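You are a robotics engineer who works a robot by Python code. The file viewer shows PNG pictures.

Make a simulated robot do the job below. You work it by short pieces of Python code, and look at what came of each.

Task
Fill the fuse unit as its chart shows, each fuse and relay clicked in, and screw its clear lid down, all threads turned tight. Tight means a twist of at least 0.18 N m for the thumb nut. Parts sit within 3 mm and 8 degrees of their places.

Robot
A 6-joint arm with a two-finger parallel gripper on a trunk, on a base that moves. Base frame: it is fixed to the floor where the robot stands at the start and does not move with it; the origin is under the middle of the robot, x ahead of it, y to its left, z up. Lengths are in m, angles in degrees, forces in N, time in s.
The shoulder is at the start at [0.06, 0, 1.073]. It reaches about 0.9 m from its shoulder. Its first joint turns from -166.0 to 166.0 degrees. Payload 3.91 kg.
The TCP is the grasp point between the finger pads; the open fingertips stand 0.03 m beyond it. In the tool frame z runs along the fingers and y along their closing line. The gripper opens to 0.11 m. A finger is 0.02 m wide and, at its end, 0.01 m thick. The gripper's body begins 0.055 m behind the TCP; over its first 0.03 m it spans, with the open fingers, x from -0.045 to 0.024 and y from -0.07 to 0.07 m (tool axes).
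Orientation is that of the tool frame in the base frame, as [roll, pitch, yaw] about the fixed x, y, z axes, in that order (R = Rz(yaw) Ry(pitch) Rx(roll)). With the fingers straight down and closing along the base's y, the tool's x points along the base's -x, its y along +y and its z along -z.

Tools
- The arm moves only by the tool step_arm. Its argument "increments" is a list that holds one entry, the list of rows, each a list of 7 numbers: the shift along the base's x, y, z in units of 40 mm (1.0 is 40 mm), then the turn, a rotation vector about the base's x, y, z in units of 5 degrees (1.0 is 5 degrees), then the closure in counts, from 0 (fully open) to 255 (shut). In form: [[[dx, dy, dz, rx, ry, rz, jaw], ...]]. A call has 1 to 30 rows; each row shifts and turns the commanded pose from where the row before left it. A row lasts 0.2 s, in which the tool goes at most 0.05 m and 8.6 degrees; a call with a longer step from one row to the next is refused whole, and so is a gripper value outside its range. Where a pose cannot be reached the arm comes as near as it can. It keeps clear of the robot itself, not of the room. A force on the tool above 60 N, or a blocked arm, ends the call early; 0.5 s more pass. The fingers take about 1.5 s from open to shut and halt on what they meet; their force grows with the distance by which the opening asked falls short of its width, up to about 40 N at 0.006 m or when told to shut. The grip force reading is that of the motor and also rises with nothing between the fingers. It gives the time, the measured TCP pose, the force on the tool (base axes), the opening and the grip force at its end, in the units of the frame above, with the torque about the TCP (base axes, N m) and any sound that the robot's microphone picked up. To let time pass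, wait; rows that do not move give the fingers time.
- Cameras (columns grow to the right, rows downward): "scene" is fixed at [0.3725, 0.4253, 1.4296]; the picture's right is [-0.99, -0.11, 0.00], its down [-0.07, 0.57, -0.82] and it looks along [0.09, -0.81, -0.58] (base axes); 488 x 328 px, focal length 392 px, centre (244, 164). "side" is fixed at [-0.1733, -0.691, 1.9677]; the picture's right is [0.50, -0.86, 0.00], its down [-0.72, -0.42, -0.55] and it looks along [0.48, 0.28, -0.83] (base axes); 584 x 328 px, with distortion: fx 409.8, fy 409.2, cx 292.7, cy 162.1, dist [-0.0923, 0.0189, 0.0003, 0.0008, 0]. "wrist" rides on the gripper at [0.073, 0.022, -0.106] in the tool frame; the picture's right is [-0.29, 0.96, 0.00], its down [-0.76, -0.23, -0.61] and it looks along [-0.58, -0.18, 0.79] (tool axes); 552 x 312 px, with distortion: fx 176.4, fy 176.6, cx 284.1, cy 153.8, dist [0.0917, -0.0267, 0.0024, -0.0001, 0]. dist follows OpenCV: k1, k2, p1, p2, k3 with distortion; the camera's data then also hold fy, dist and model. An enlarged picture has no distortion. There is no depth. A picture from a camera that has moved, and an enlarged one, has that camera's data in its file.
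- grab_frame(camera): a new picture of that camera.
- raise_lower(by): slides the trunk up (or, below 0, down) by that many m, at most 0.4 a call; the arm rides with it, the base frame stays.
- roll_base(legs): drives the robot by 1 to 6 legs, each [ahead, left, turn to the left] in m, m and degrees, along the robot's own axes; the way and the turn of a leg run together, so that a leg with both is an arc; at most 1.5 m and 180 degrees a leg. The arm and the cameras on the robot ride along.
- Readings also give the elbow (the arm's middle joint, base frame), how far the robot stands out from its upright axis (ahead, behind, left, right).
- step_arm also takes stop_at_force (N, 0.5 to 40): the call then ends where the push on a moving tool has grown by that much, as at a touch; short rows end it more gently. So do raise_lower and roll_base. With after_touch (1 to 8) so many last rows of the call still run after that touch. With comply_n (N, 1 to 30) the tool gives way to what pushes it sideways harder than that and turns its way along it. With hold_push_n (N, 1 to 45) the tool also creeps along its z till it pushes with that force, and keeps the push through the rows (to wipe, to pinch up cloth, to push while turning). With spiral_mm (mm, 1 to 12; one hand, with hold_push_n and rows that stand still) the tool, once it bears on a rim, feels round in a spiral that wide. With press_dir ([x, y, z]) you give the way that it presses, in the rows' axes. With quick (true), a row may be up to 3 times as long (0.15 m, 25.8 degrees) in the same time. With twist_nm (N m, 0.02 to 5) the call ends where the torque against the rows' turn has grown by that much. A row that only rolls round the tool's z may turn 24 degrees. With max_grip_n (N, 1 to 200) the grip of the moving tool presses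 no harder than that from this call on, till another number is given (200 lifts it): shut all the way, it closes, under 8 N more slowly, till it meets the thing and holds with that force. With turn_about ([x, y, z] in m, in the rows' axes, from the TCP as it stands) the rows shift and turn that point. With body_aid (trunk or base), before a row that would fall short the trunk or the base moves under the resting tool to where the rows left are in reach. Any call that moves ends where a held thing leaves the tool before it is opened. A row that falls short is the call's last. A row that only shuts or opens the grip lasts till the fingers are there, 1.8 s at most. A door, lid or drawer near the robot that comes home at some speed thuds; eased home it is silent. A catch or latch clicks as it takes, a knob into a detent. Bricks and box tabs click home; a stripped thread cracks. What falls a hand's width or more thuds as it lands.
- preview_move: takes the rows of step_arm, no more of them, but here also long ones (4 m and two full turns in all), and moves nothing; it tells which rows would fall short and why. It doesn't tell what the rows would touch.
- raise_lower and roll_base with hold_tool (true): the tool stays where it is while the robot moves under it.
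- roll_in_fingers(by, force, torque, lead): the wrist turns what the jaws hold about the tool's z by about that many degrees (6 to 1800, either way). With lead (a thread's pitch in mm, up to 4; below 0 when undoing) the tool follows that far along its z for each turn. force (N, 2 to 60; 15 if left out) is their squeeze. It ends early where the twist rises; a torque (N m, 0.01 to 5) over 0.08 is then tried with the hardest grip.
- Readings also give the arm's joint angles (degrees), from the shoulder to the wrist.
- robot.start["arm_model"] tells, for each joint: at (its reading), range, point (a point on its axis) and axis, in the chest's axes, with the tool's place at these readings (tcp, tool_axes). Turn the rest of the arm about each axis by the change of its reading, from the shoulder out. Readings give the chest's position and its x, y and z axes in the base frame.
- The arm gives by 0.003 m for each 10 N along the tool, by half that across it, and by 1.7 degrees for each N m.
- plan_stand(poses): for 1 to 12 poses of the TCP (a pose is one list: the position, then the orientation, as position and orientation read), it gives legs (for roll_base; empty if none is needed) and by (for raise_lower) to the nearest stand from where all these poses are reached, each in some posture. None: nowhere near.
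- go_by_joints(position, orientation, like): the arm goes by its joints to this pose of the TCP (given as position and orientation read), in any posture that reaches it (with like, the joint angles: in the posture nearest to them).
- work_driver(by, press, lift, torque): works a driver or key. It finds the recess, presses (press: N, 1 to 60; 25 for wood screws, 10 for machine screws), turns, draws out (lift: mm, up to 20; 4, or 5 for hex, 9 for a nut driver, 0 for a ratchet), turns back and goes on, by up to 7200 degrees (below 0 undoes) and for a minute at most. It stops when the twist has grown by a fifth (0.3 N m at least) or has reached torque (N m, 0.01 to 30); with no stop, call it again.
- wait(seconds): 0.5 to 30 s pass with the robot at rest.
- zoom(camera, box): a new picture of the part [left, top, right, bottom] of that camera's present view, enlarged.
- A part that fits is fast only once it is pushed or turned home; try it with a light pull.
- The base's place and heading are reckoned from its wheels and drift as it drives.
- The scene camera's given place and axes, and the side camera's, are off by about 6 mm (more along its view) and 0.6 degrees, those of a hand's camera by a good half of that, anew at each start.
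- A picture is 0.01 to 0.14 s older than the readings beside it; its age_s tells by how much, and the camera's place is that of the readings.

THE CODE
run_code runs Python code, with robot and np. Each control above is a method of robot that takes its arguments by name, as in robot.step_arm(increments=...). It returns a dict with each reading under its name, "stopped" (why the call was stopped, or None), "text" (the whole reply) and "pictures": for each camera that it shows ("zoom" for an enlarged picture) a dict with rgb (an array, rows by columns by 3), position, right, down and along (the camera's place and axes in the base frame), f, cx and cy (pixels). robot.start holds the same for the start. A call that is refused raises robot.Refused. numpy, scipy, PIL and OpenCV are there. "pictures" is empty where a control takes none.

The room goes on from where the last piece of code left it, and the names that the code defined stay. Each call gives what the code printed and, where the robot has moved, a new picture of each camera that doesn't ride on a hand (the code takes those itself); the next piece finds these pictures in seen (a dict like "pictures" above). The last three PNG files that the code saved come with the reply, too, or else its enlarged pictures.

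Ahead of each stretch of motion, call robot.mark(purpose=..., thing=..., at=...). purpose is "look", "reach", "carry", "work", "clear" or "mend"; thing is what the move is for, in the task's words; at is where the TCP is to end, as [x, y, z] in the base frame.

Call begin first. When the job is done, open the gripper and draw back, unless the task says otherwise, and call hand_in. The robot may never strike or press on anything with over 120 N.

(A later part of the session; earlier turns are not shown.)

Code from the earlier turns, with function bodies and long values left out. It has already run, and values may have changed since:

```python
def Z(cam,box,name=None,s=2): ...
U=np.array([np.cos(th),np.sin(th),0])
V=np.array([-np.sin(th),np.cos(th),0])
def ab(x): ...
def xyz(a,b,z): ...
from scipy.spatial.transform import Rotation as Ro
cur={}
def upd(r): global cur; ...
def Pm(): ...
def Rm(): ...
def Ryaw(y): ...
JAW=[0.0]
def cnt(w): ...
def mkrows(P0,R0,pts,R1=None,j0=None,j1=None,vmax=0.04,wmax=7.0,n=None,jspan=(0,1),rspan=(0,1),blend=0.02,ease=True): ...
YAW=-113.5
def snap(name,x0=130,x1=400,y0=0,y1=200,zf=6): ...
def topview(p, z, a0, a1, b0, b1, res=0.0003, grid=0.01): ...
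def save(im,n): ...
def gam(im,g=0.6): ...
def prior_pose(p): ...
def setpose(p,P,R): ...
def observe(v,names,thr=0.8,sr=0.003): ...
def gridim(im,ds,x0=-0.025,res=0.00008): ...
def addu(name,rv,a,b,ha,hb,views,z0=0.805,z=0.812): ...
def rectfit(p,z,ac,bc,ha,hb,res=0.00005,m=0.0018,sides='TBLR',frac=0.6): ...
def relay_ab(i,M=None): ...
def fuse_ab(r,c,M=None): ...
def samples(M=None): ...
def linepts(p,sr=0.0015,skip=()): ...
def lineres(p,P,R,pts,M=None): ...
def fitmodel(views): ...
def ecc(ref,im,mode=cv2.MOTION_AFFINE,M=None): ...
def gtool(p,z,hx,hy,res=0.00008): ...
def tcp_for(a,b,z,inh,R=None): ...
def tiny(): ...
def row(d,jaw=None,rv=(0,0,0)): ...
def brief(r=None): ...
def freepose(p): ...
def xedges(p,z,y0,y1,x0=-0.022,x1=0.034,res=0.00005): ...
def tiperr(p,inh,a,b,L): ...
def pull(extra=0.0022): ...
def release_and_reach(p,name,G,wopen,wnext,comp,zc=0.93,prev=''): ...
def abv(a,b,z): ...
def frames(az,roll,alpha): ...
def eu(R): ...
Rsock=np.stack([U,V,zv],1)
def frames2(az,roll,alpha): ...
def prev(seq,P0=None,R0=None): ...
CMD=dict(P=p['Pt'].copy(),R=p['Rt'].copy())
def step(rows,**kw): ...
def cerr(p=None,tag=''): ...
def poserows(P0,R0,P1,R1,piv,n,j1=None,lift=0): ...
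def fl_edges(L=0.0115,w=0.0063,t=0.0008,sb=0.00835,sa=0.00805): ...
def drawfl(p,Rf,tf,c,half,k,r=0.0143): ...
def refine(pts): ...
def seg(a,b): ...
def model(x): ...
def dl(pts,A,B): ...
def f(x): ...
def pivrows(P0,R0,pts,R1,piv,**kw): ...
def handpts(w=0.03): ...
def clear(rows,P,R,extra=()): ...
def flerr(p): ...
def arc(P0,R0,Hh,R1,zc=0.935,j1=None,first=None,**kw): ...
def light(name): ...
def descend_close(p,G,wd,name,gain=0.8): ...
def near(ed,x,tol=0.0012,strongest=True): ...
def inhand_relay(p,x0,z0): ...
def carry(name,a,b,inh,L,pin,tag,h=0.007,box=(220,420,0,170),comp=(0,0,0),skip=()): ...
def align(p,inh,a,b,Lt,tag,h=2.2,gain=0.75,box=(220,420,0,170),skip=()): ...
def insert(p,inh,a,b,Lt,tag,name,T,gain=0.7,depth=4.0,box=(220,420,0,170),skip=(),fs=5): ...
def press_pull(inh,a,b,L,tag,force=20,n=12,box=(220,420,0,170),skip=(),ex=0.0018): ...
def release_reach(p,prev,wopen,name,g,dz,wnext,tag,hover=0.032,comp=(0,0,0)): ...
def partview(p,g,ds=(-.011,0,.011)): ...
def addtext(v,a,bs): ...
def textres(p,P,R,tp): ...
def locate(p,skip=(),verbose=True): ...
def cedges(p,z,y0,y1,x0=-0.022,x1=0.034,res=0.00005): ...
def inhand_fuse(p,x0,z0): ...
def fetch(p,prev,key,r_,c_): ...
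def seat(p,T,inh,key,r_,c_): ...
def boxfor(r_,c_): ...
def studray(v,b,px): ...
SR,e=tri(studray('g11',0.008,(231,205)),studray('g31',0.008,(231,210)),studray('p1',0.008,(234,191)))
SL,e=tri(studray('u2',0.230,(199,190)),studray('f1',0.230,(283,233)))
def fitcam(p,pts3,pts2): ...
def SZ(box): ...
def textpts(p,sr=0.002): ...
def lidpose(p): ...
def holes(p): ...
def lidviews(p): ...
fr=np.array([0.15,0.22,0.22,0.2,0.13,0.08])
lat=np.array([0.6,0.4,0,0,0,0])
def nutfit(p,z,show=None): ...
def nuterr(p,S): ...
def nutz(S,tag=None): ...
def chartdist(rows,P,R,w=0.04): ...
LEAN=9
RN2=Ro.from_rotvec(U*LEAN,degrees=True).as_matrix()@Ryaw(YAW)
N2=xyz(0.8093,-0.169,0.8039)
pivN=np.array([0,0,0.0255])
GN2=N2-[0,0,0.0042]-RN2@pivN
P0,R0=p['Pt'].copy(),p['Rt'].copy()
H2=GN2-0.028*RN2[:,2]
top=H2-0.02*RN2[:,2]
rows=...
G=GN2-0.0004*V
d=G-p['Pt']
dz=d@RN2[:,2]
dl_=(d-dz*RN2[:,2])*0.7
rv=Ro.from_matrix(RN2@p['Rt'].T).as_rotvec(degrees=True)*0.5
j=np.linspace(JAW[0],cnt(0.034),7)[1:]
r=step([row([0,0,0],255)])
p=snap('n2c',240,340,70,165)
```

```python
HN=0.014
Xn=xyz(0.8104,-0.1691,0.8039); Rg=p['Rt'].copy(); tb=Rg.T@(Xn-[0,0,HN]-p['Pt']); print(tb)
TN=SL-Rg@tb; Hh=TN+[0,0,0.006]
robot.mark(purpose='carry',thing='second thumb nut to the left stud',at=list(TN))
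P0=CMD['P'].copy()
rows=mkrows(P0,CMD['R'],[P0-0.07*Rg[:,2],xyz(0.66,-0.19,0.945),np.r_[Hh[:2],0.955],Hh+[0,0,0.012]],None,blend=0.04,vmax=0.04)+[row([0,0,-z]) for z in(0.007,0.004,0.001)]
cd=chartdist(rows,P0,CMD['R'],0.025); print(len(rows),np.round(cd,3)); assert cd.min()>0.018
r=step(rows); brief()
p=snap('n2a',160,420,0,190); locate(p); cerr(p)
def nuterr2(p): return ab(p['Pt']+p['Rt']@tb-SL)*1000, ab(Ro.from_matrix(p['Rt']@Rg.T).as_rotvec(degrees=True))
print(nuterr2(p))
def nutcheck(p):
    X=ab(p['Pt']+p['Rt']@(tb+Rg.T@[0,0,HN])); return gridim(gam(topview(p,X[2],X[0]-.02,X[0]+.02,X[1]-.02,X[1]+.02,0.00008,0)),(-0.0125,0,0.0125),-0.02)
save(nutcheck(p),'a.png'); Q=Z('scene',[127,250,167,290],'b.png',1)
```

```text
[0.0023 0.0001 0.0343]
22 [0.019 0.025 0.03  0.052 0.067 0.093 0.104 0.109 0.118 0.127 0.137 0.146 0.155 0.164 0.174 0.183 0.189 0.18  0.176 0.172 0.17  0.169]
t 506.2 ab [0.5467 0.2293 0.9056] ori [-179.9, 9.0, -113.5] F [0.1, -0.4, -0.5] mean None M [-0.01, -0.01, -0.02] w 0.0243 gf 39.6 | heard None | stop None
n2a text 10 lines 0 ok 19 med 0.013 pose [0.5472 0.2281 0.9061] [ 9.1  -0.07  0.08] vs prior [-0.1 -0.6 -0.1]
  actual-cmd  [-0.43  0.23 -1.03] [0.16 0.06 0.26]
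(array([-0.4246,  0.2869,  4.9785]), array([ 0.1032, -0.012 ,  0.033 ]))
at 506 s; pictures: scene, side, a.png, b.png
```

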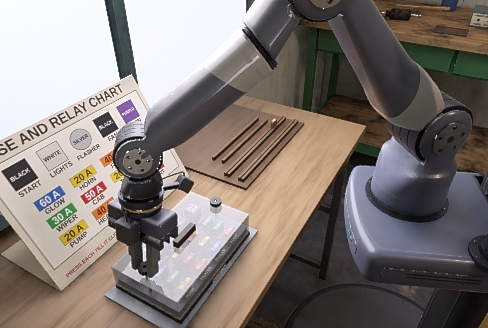

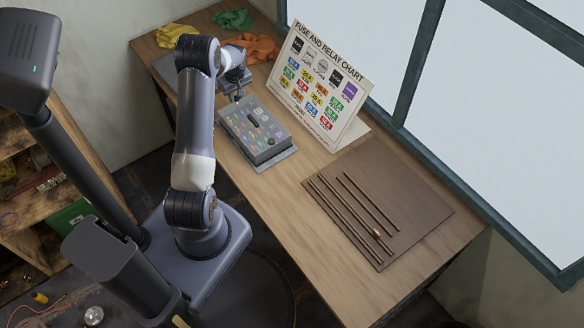

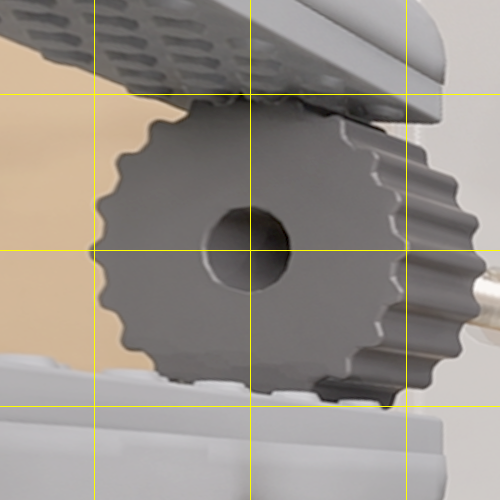

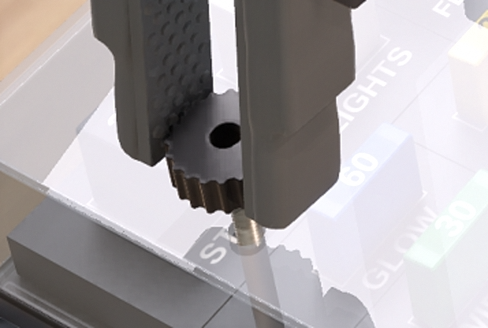

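```python
e,_=nuterr2(p); d=-xyz(e[0]*0.7,e[1]*0.7,0)/1000
r=step([row(d+[0,0,-0.001])]+[row([0,0,-0.0018])]*9,stop_at_force=7); brief()
p=snap('n2b',160,420,0,190); locate(p); print(nuterr2(p))
save(nutcheck(p),'a.png'); Q=Z('scene',[127,253,167,293],'b.png',1)
```

```text
t 508.6 ab [0.5475 0.2275 0.8927] ori [-179.8, 9.0, -113.4] F [1.2, 1.2, 0.1] mean None M [0.0, -0.02, 0.03] w 0.0243 gf 40.2 | heard None | stop stopped in row 10: the force on the tool changed by as much as was asked; the commanded pose now lies on the row's line, as far along as the tool got
n2b text 9 lines 0 ok 17 med 0.013 pose [0.5477 0.2274 0.8929] [ 9.11 -0.12  0.08] vs prior [-0.2  0.6 -0.2]
(array([ 0.0874, -0.4317, -8.2474]), array([ 0.1093, -0.0638,  0.0329]))
at 509 s; pictures: scene, side, a.png, b.png
```

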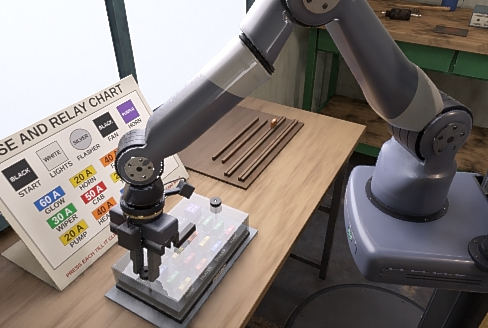

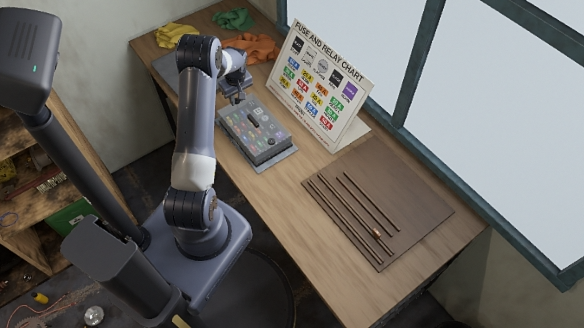

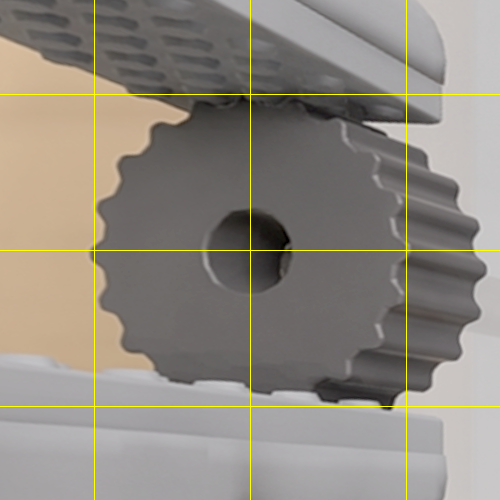

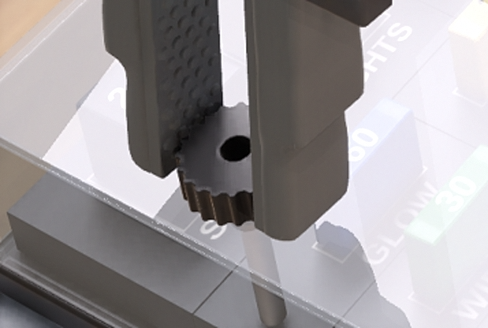

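```python
P0,R0=p['Pt'].copy(),p['Rt'].copy(); CMD.update(P=P0.copy(),R=R0.copy())
PN=np.r_[SL[:2],0.8933]; RN=Ryaw(YAW+50)
robot.mark(purpose='work',thing='thumb nut on the left stud',at=list(PN-[0,0,0.0043]))
rows=[row([0,0,0],cnt(0.037))]+poserows(P0,R0,PN,RN,np.array([0,0,0.025]),9,j1=cnt(0.037))
r=step(rows); brief(); print(r['joint angles'])
p=snap('n2d',220,360,60,180); setpose(p,*prior_pose(p)); print(ab(p['Pt']-PN)*1000,ab(Ro.from_matrix(p['Rt']@RN.T).as_rotvec(degrees=True)))
nh=nutfit(p,p['Pt'][2]-0.8726,'a.png')
```

```text
t 511.2 ab [0.5464 0.2315 0.8933] ori [179.8, 0.0, -63.3] F [0.6, -0.3, -0.1] mean None M [0.03, 0.03, -0.03] w 0.0372 gf 0.1 | heard None | stop None
[-25.4, 53.8, 0.0, 70.3, 0.0, 56.0, -91.9]
[-0.2054  0.1891 -0.0602] [-0.1859  0.1171  0.1308]
nut hole at z=0.0206: x 0.30 y -0.69 dia 6.80 mm
at 511 s; pictures: scene, side, a.png
```

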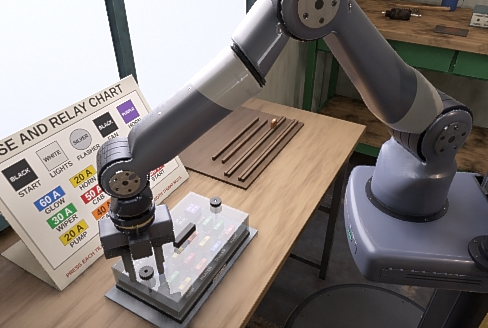

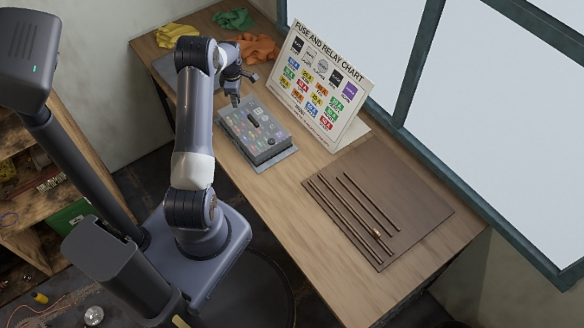

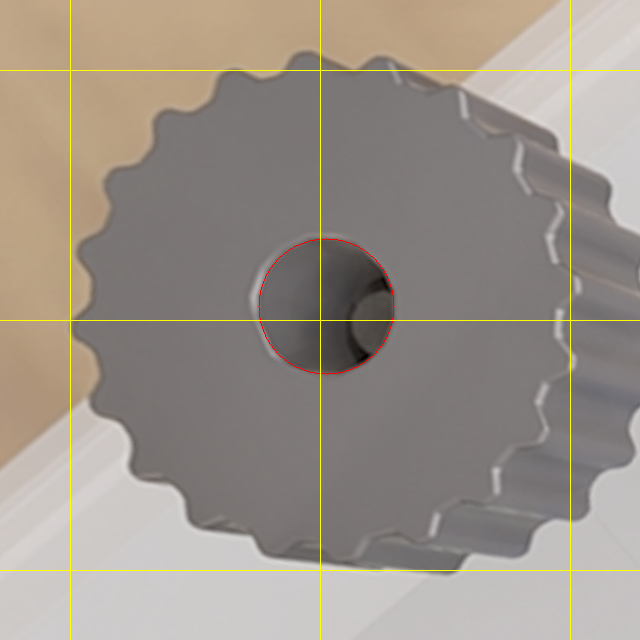

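```python
d=p['Rt']@np.array([nh[0],nh[1],0])*0.7
r=step([row(d),row([0,0,0],255)],max_grip_n=25); brief()
rows=[row([0,0,0])]+[row([0,0,0],rv=(0,0,-a)) for a in(10,20,22,22,22,22,22,22,22,22,16,8)]
r=step(rows,hold_push_n=4,twist_nm=0.15); brief(); print(r['joint angles'])
p=snap('n2e',220,360,60,180); setpose(p,*prior_pose(p)); print(ab(p['Pt']))
nh=nutfit(p,0.0206,'a.png')
```

```text
t 512.1 ab [0.5478 0.2316 0.8925] ori [179.9, -0.1, -63.5] F [0.5, 0.3, 0.2] mean None M [0.04, -0.02, -0.02] w 0.0246 gf 23.4 | heard None | stop None
t 515.3 ab [0.5467 0.231  0.8926] ori [-179.9, -0.2, 66.6] F [-0.8, 0.7, 4.7] mean None M [-0.01, 0.03, 0.03] w 0.0245 gf 22.6 | heard None | stop None
[-25.3, 53.8, 0.0, 70.4, 0.3, 55.7, 138.0]
[0.5468 0.2313 0.8923]
nut hole at z=0.0206: x 0.96 y 0.24 dia 6.81 mm
at 515 s; pictures: scene, side, a.png
```

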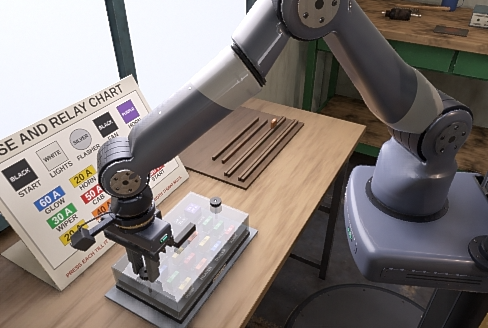

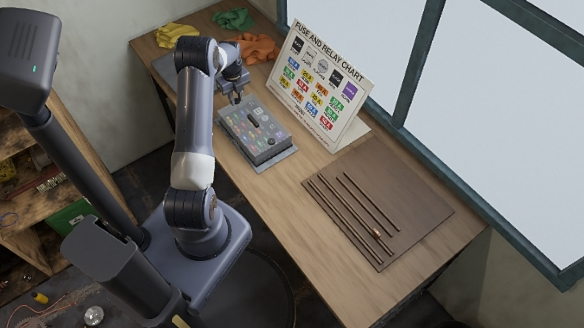

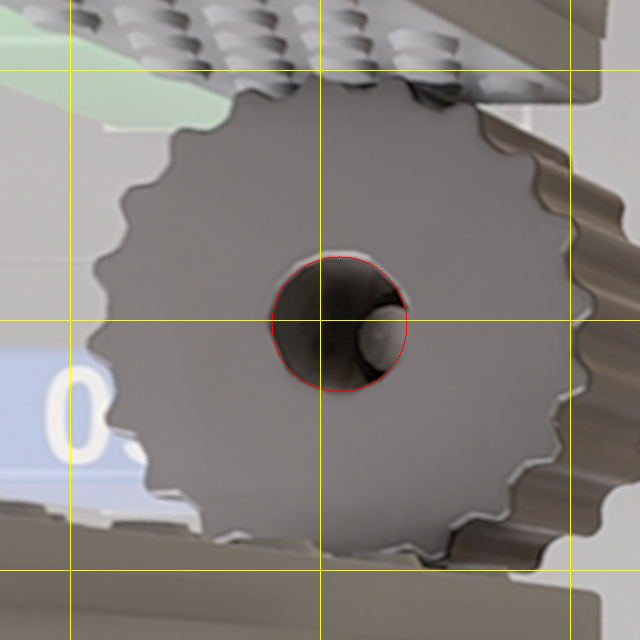

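```python
r=step([row([0,0,0.001])],max_grip_n=200); brief()
r=upd(robot.roll_in_fingers(by=1800,force=15,torque=0.3,lead=1.0)); print(r['text']); JAW[0]=cnt(cur['width'])
p=snap('n2f',220,360,60,180); setpose(p,*prior_pose(p)); print(ab(p['Pt']))
nutfit(p,p['Pt'][2]-0.8683,'a.png'); nutz(SL)
```

```text
t 515.9 ab [0.5466 0.231  0.8927] ori [-179.8, -0.1, 66.4] F [-0.3, -2.5, 0.0] mean None M [0.04, -0.04, -0.02] w 0.0242 gf 39.1 | heard None | stop None
time_s: 574.4
position: [0.5956, -0.0061, 0.8906]
orientation: [179.7, -0.3, 56.1]
wrist_force: [-0.5, -0.6, 0.1]
mean force: [-0.1, 0.02, -0.15]
moment: [0.02, 0.01, -0.01]
width: 0.039
grasp_force: 0.1
joint angles: [-25.4, 53.9, 0.0, 70.6, 0.0, 55.1, 148.8]
elbow: [0.3567, -0.1165, 1.3122]
trunk travel left (down, up): [-0.513, 0.077]
robot x, y, heading: [0.0481, -0.2312, -0.6]
stands out: [0.629, 0.296, 0.303, 0.296]
chest position: [0.0465, -0.2308, 1.0731]
chest axes: [[0.9999, -0.0103, -0.001], [0.0103, 0.9999, -0.001], [0.001, 0.001, 1.0]]
fingers rolled: 910.0
strokes: 6
[0.5478 0.2327 0.8909]
nut hole at z=0.0226: x -0.23 y -0.01 dia 6.87 mm
at 574 s; pictures: scene, side, a.png, b.png
```

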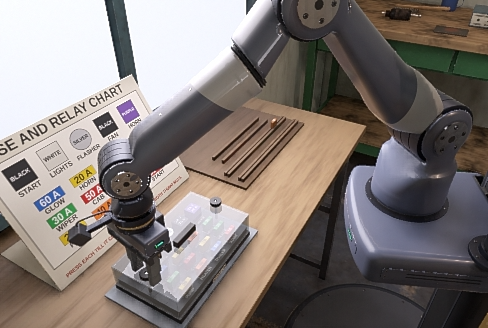

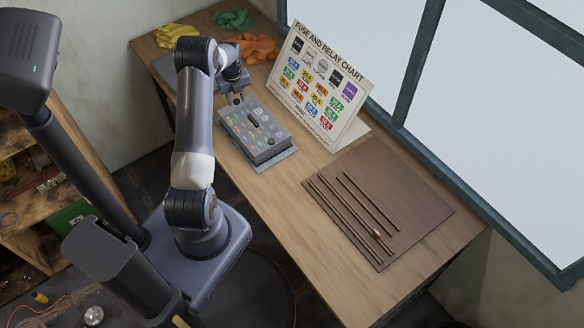

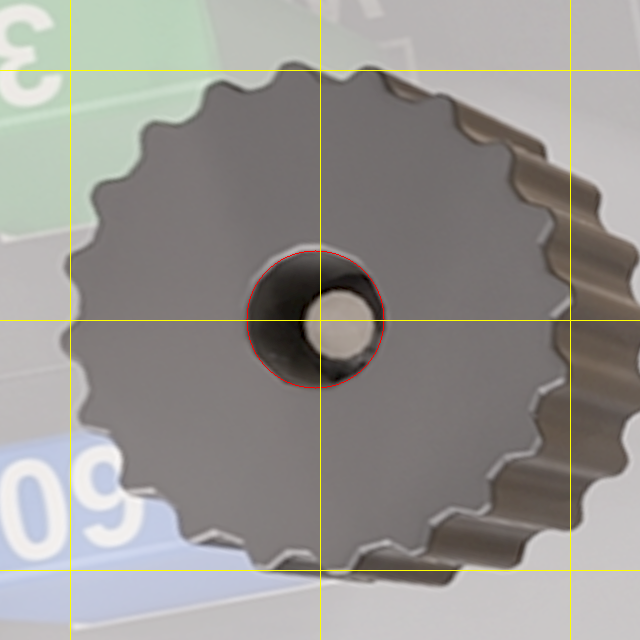

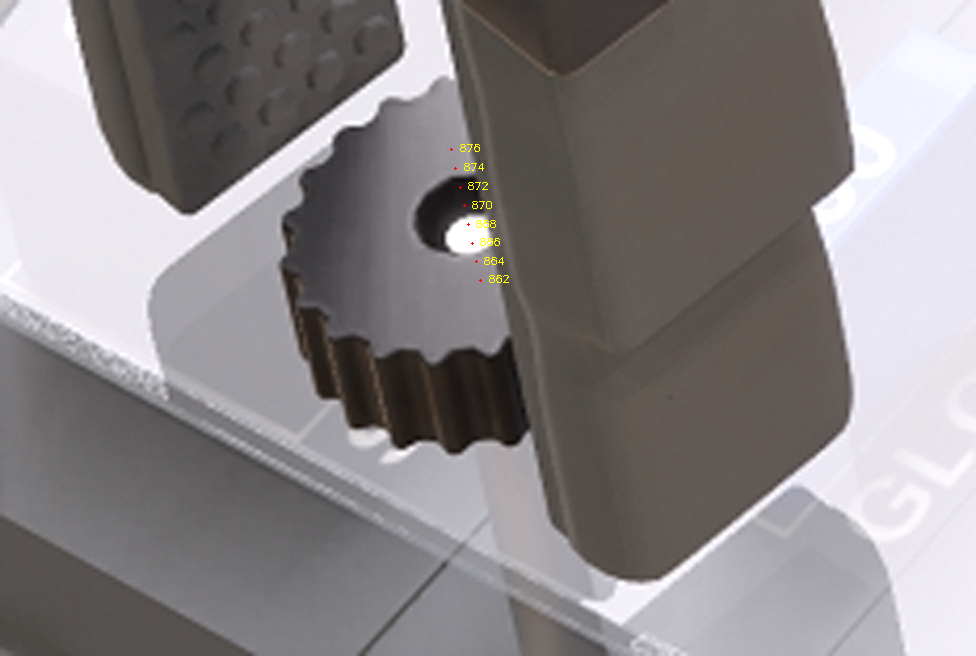

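```python
r=upd(robot.roll_in_fingers(by=720,force=15,torque=0.3,lead=1.0)); print(r['text']); JAW[0]=cnt(cur['width'])
p=snap('n2g',220,360,60,180); setpose(p,*prior_pose(p)); print(ab(p['Pt']))
nutfit(p,p['Pt'][2]-0.8683,'a.png'); nutz(SL); nutz(SR,'c.png')
```

```text
time_s: 609.3
position: [0.5947, -0.0057, 0.8902]
orientation: [-179.9, 0.3, 89.1]
wrist_force: [0.1, -0.5, -0.4]
mean force: [-0.02, 0.1, -0.16]
moment: [-0.01, -0.02, -0.02]
width: 0.0391
grasp_force: 0.1
joint angles: [-25.4, 54.1, 0.0, 70.3, -0.3, 55.6, 115.9]
elbow: [0.3586, -0.1179, 1.3119]
trunk travel left (down, up): [-0.513, 0.077]
robot x, y, heading: [0.0481, -0.2312, -0.6]
stands out: [0.603, 0.296, 0.331, 0.296]
chest position: [0.0465, -0.2308, 1.0731]
chest axes: [[0.9999, -0.0103, -0.001], [0.0103, 0.9999, -0.001], [0.001, 0.001, 1.0]]
fingers rolled: 321.0
strokes: 4
stopped: the twist at the wrist rose to the torque asked for
[0.5477 0.2316 0.8904]
nut hole at z=0.0221: x 1.17 y 0.08 dia 6.95 mm
at 609 s; pictures: scene, side, a.png, b.png, c.png
```

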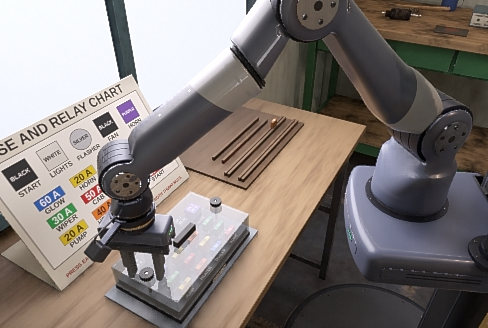

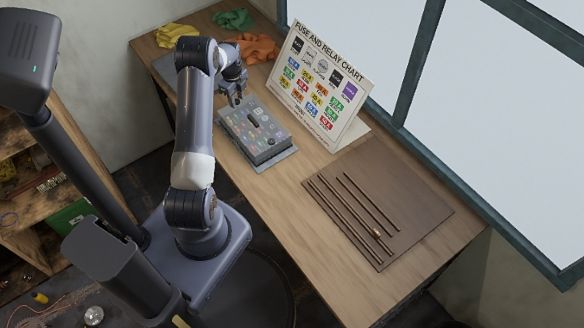

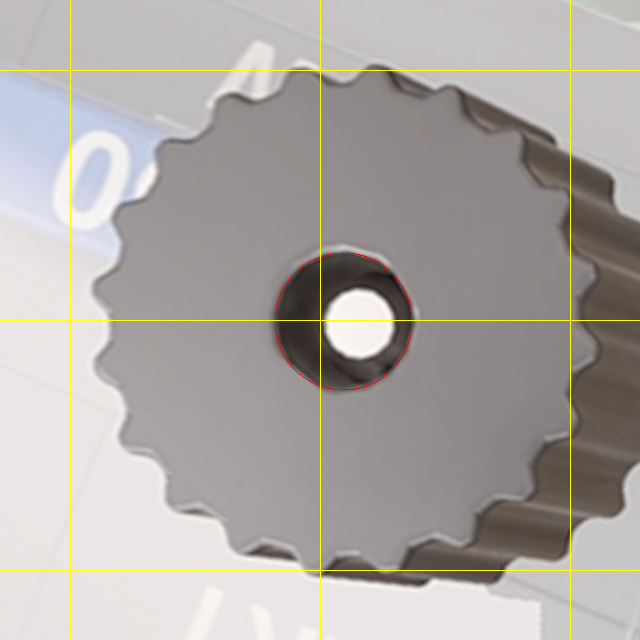

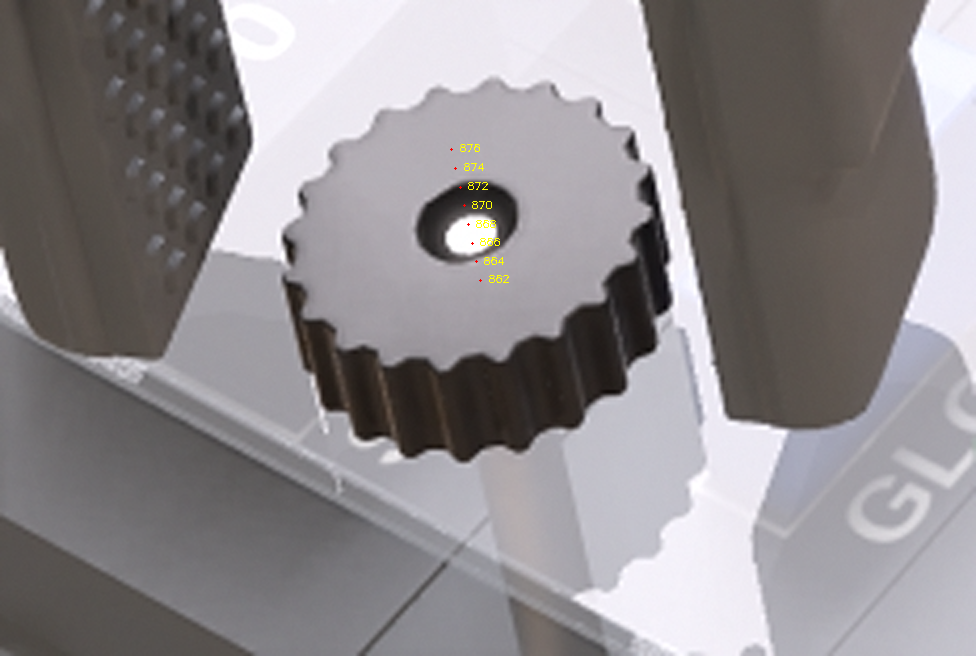

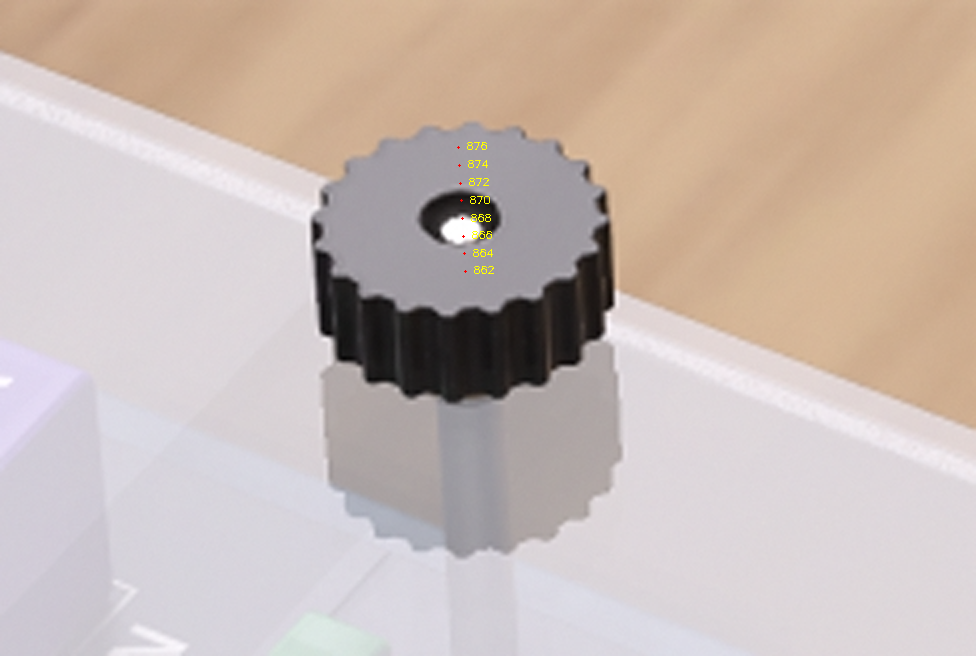

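```python
P0,R0=p['Pt'].copy(),p['Rt'].copy(); CMD.update(P=P0.copy(),R=R0.copy())
E=xyz(0.40,0.27,1.04)
robot.mark(purpose='clear',thing='thumb nut',at=list(E))
rows=mkrows(P0,R0,[np.r_[P0[:2],0.975],E],None,j1=0,jspan=(0.25,1),blend=0.04,vmax=0.035)
r=step(rows); brief()
F1=Z('scene',[100,185,262,328],'a.png')
F2=Z('side',[200,90,310,180],'b.png')
F3=Z('side',[260,10,470,285],'c.png')
```

```text
t 611.6 ab [0.3994 0.2696 1.0397] ori [179.7, 0.3, 89.1] F [0.4, 0.3, 0.0] mean None M [0.0, -0.01, 0.02] w 0.1102 gf 0.1 | heard None | stop None
at 612 s; pictures: scene, side, a.png, b.png, c.png
```

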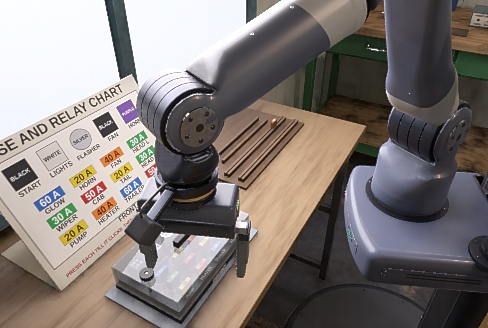

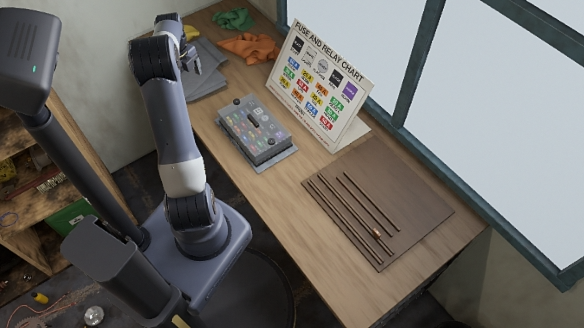

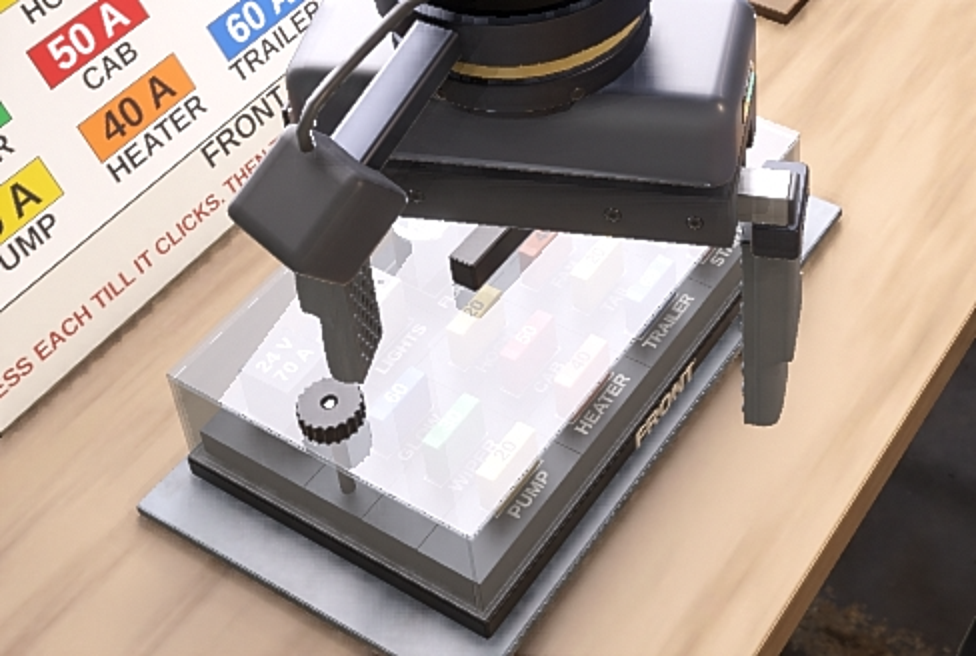

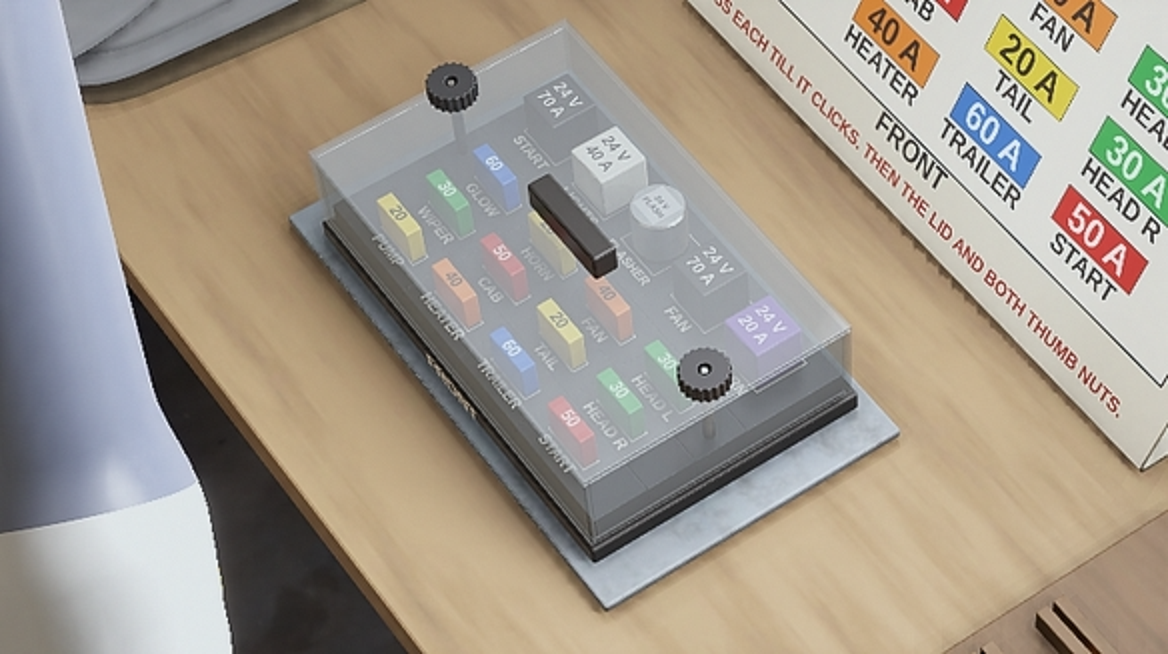

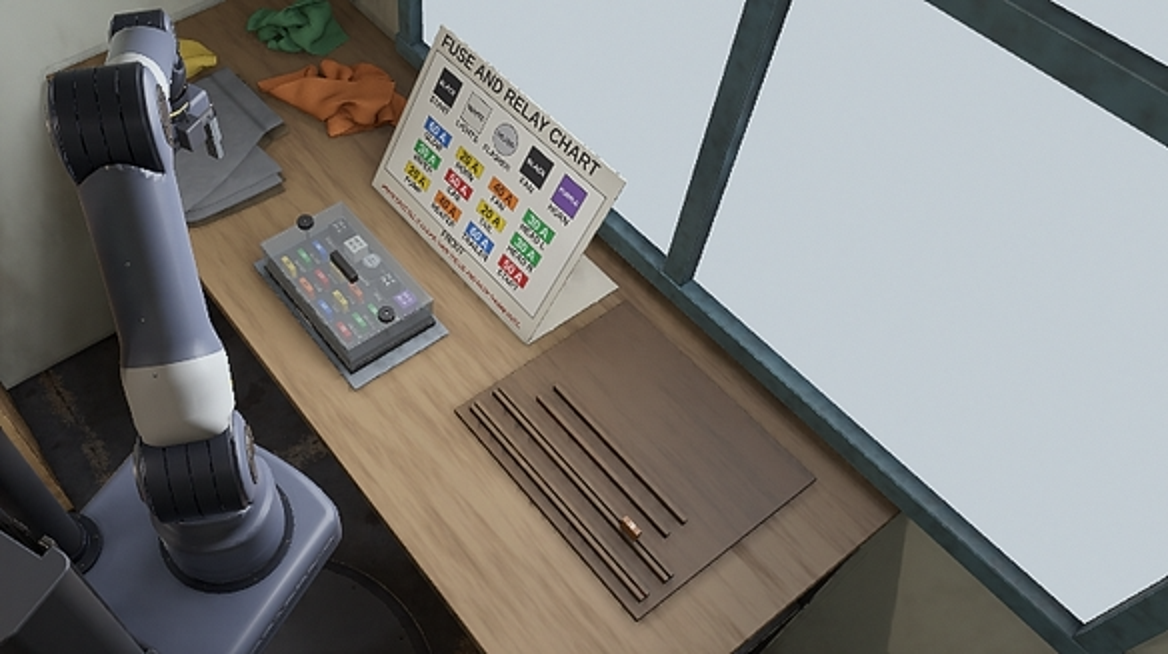

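Request:
hand_in()

```text
Handed in.
```

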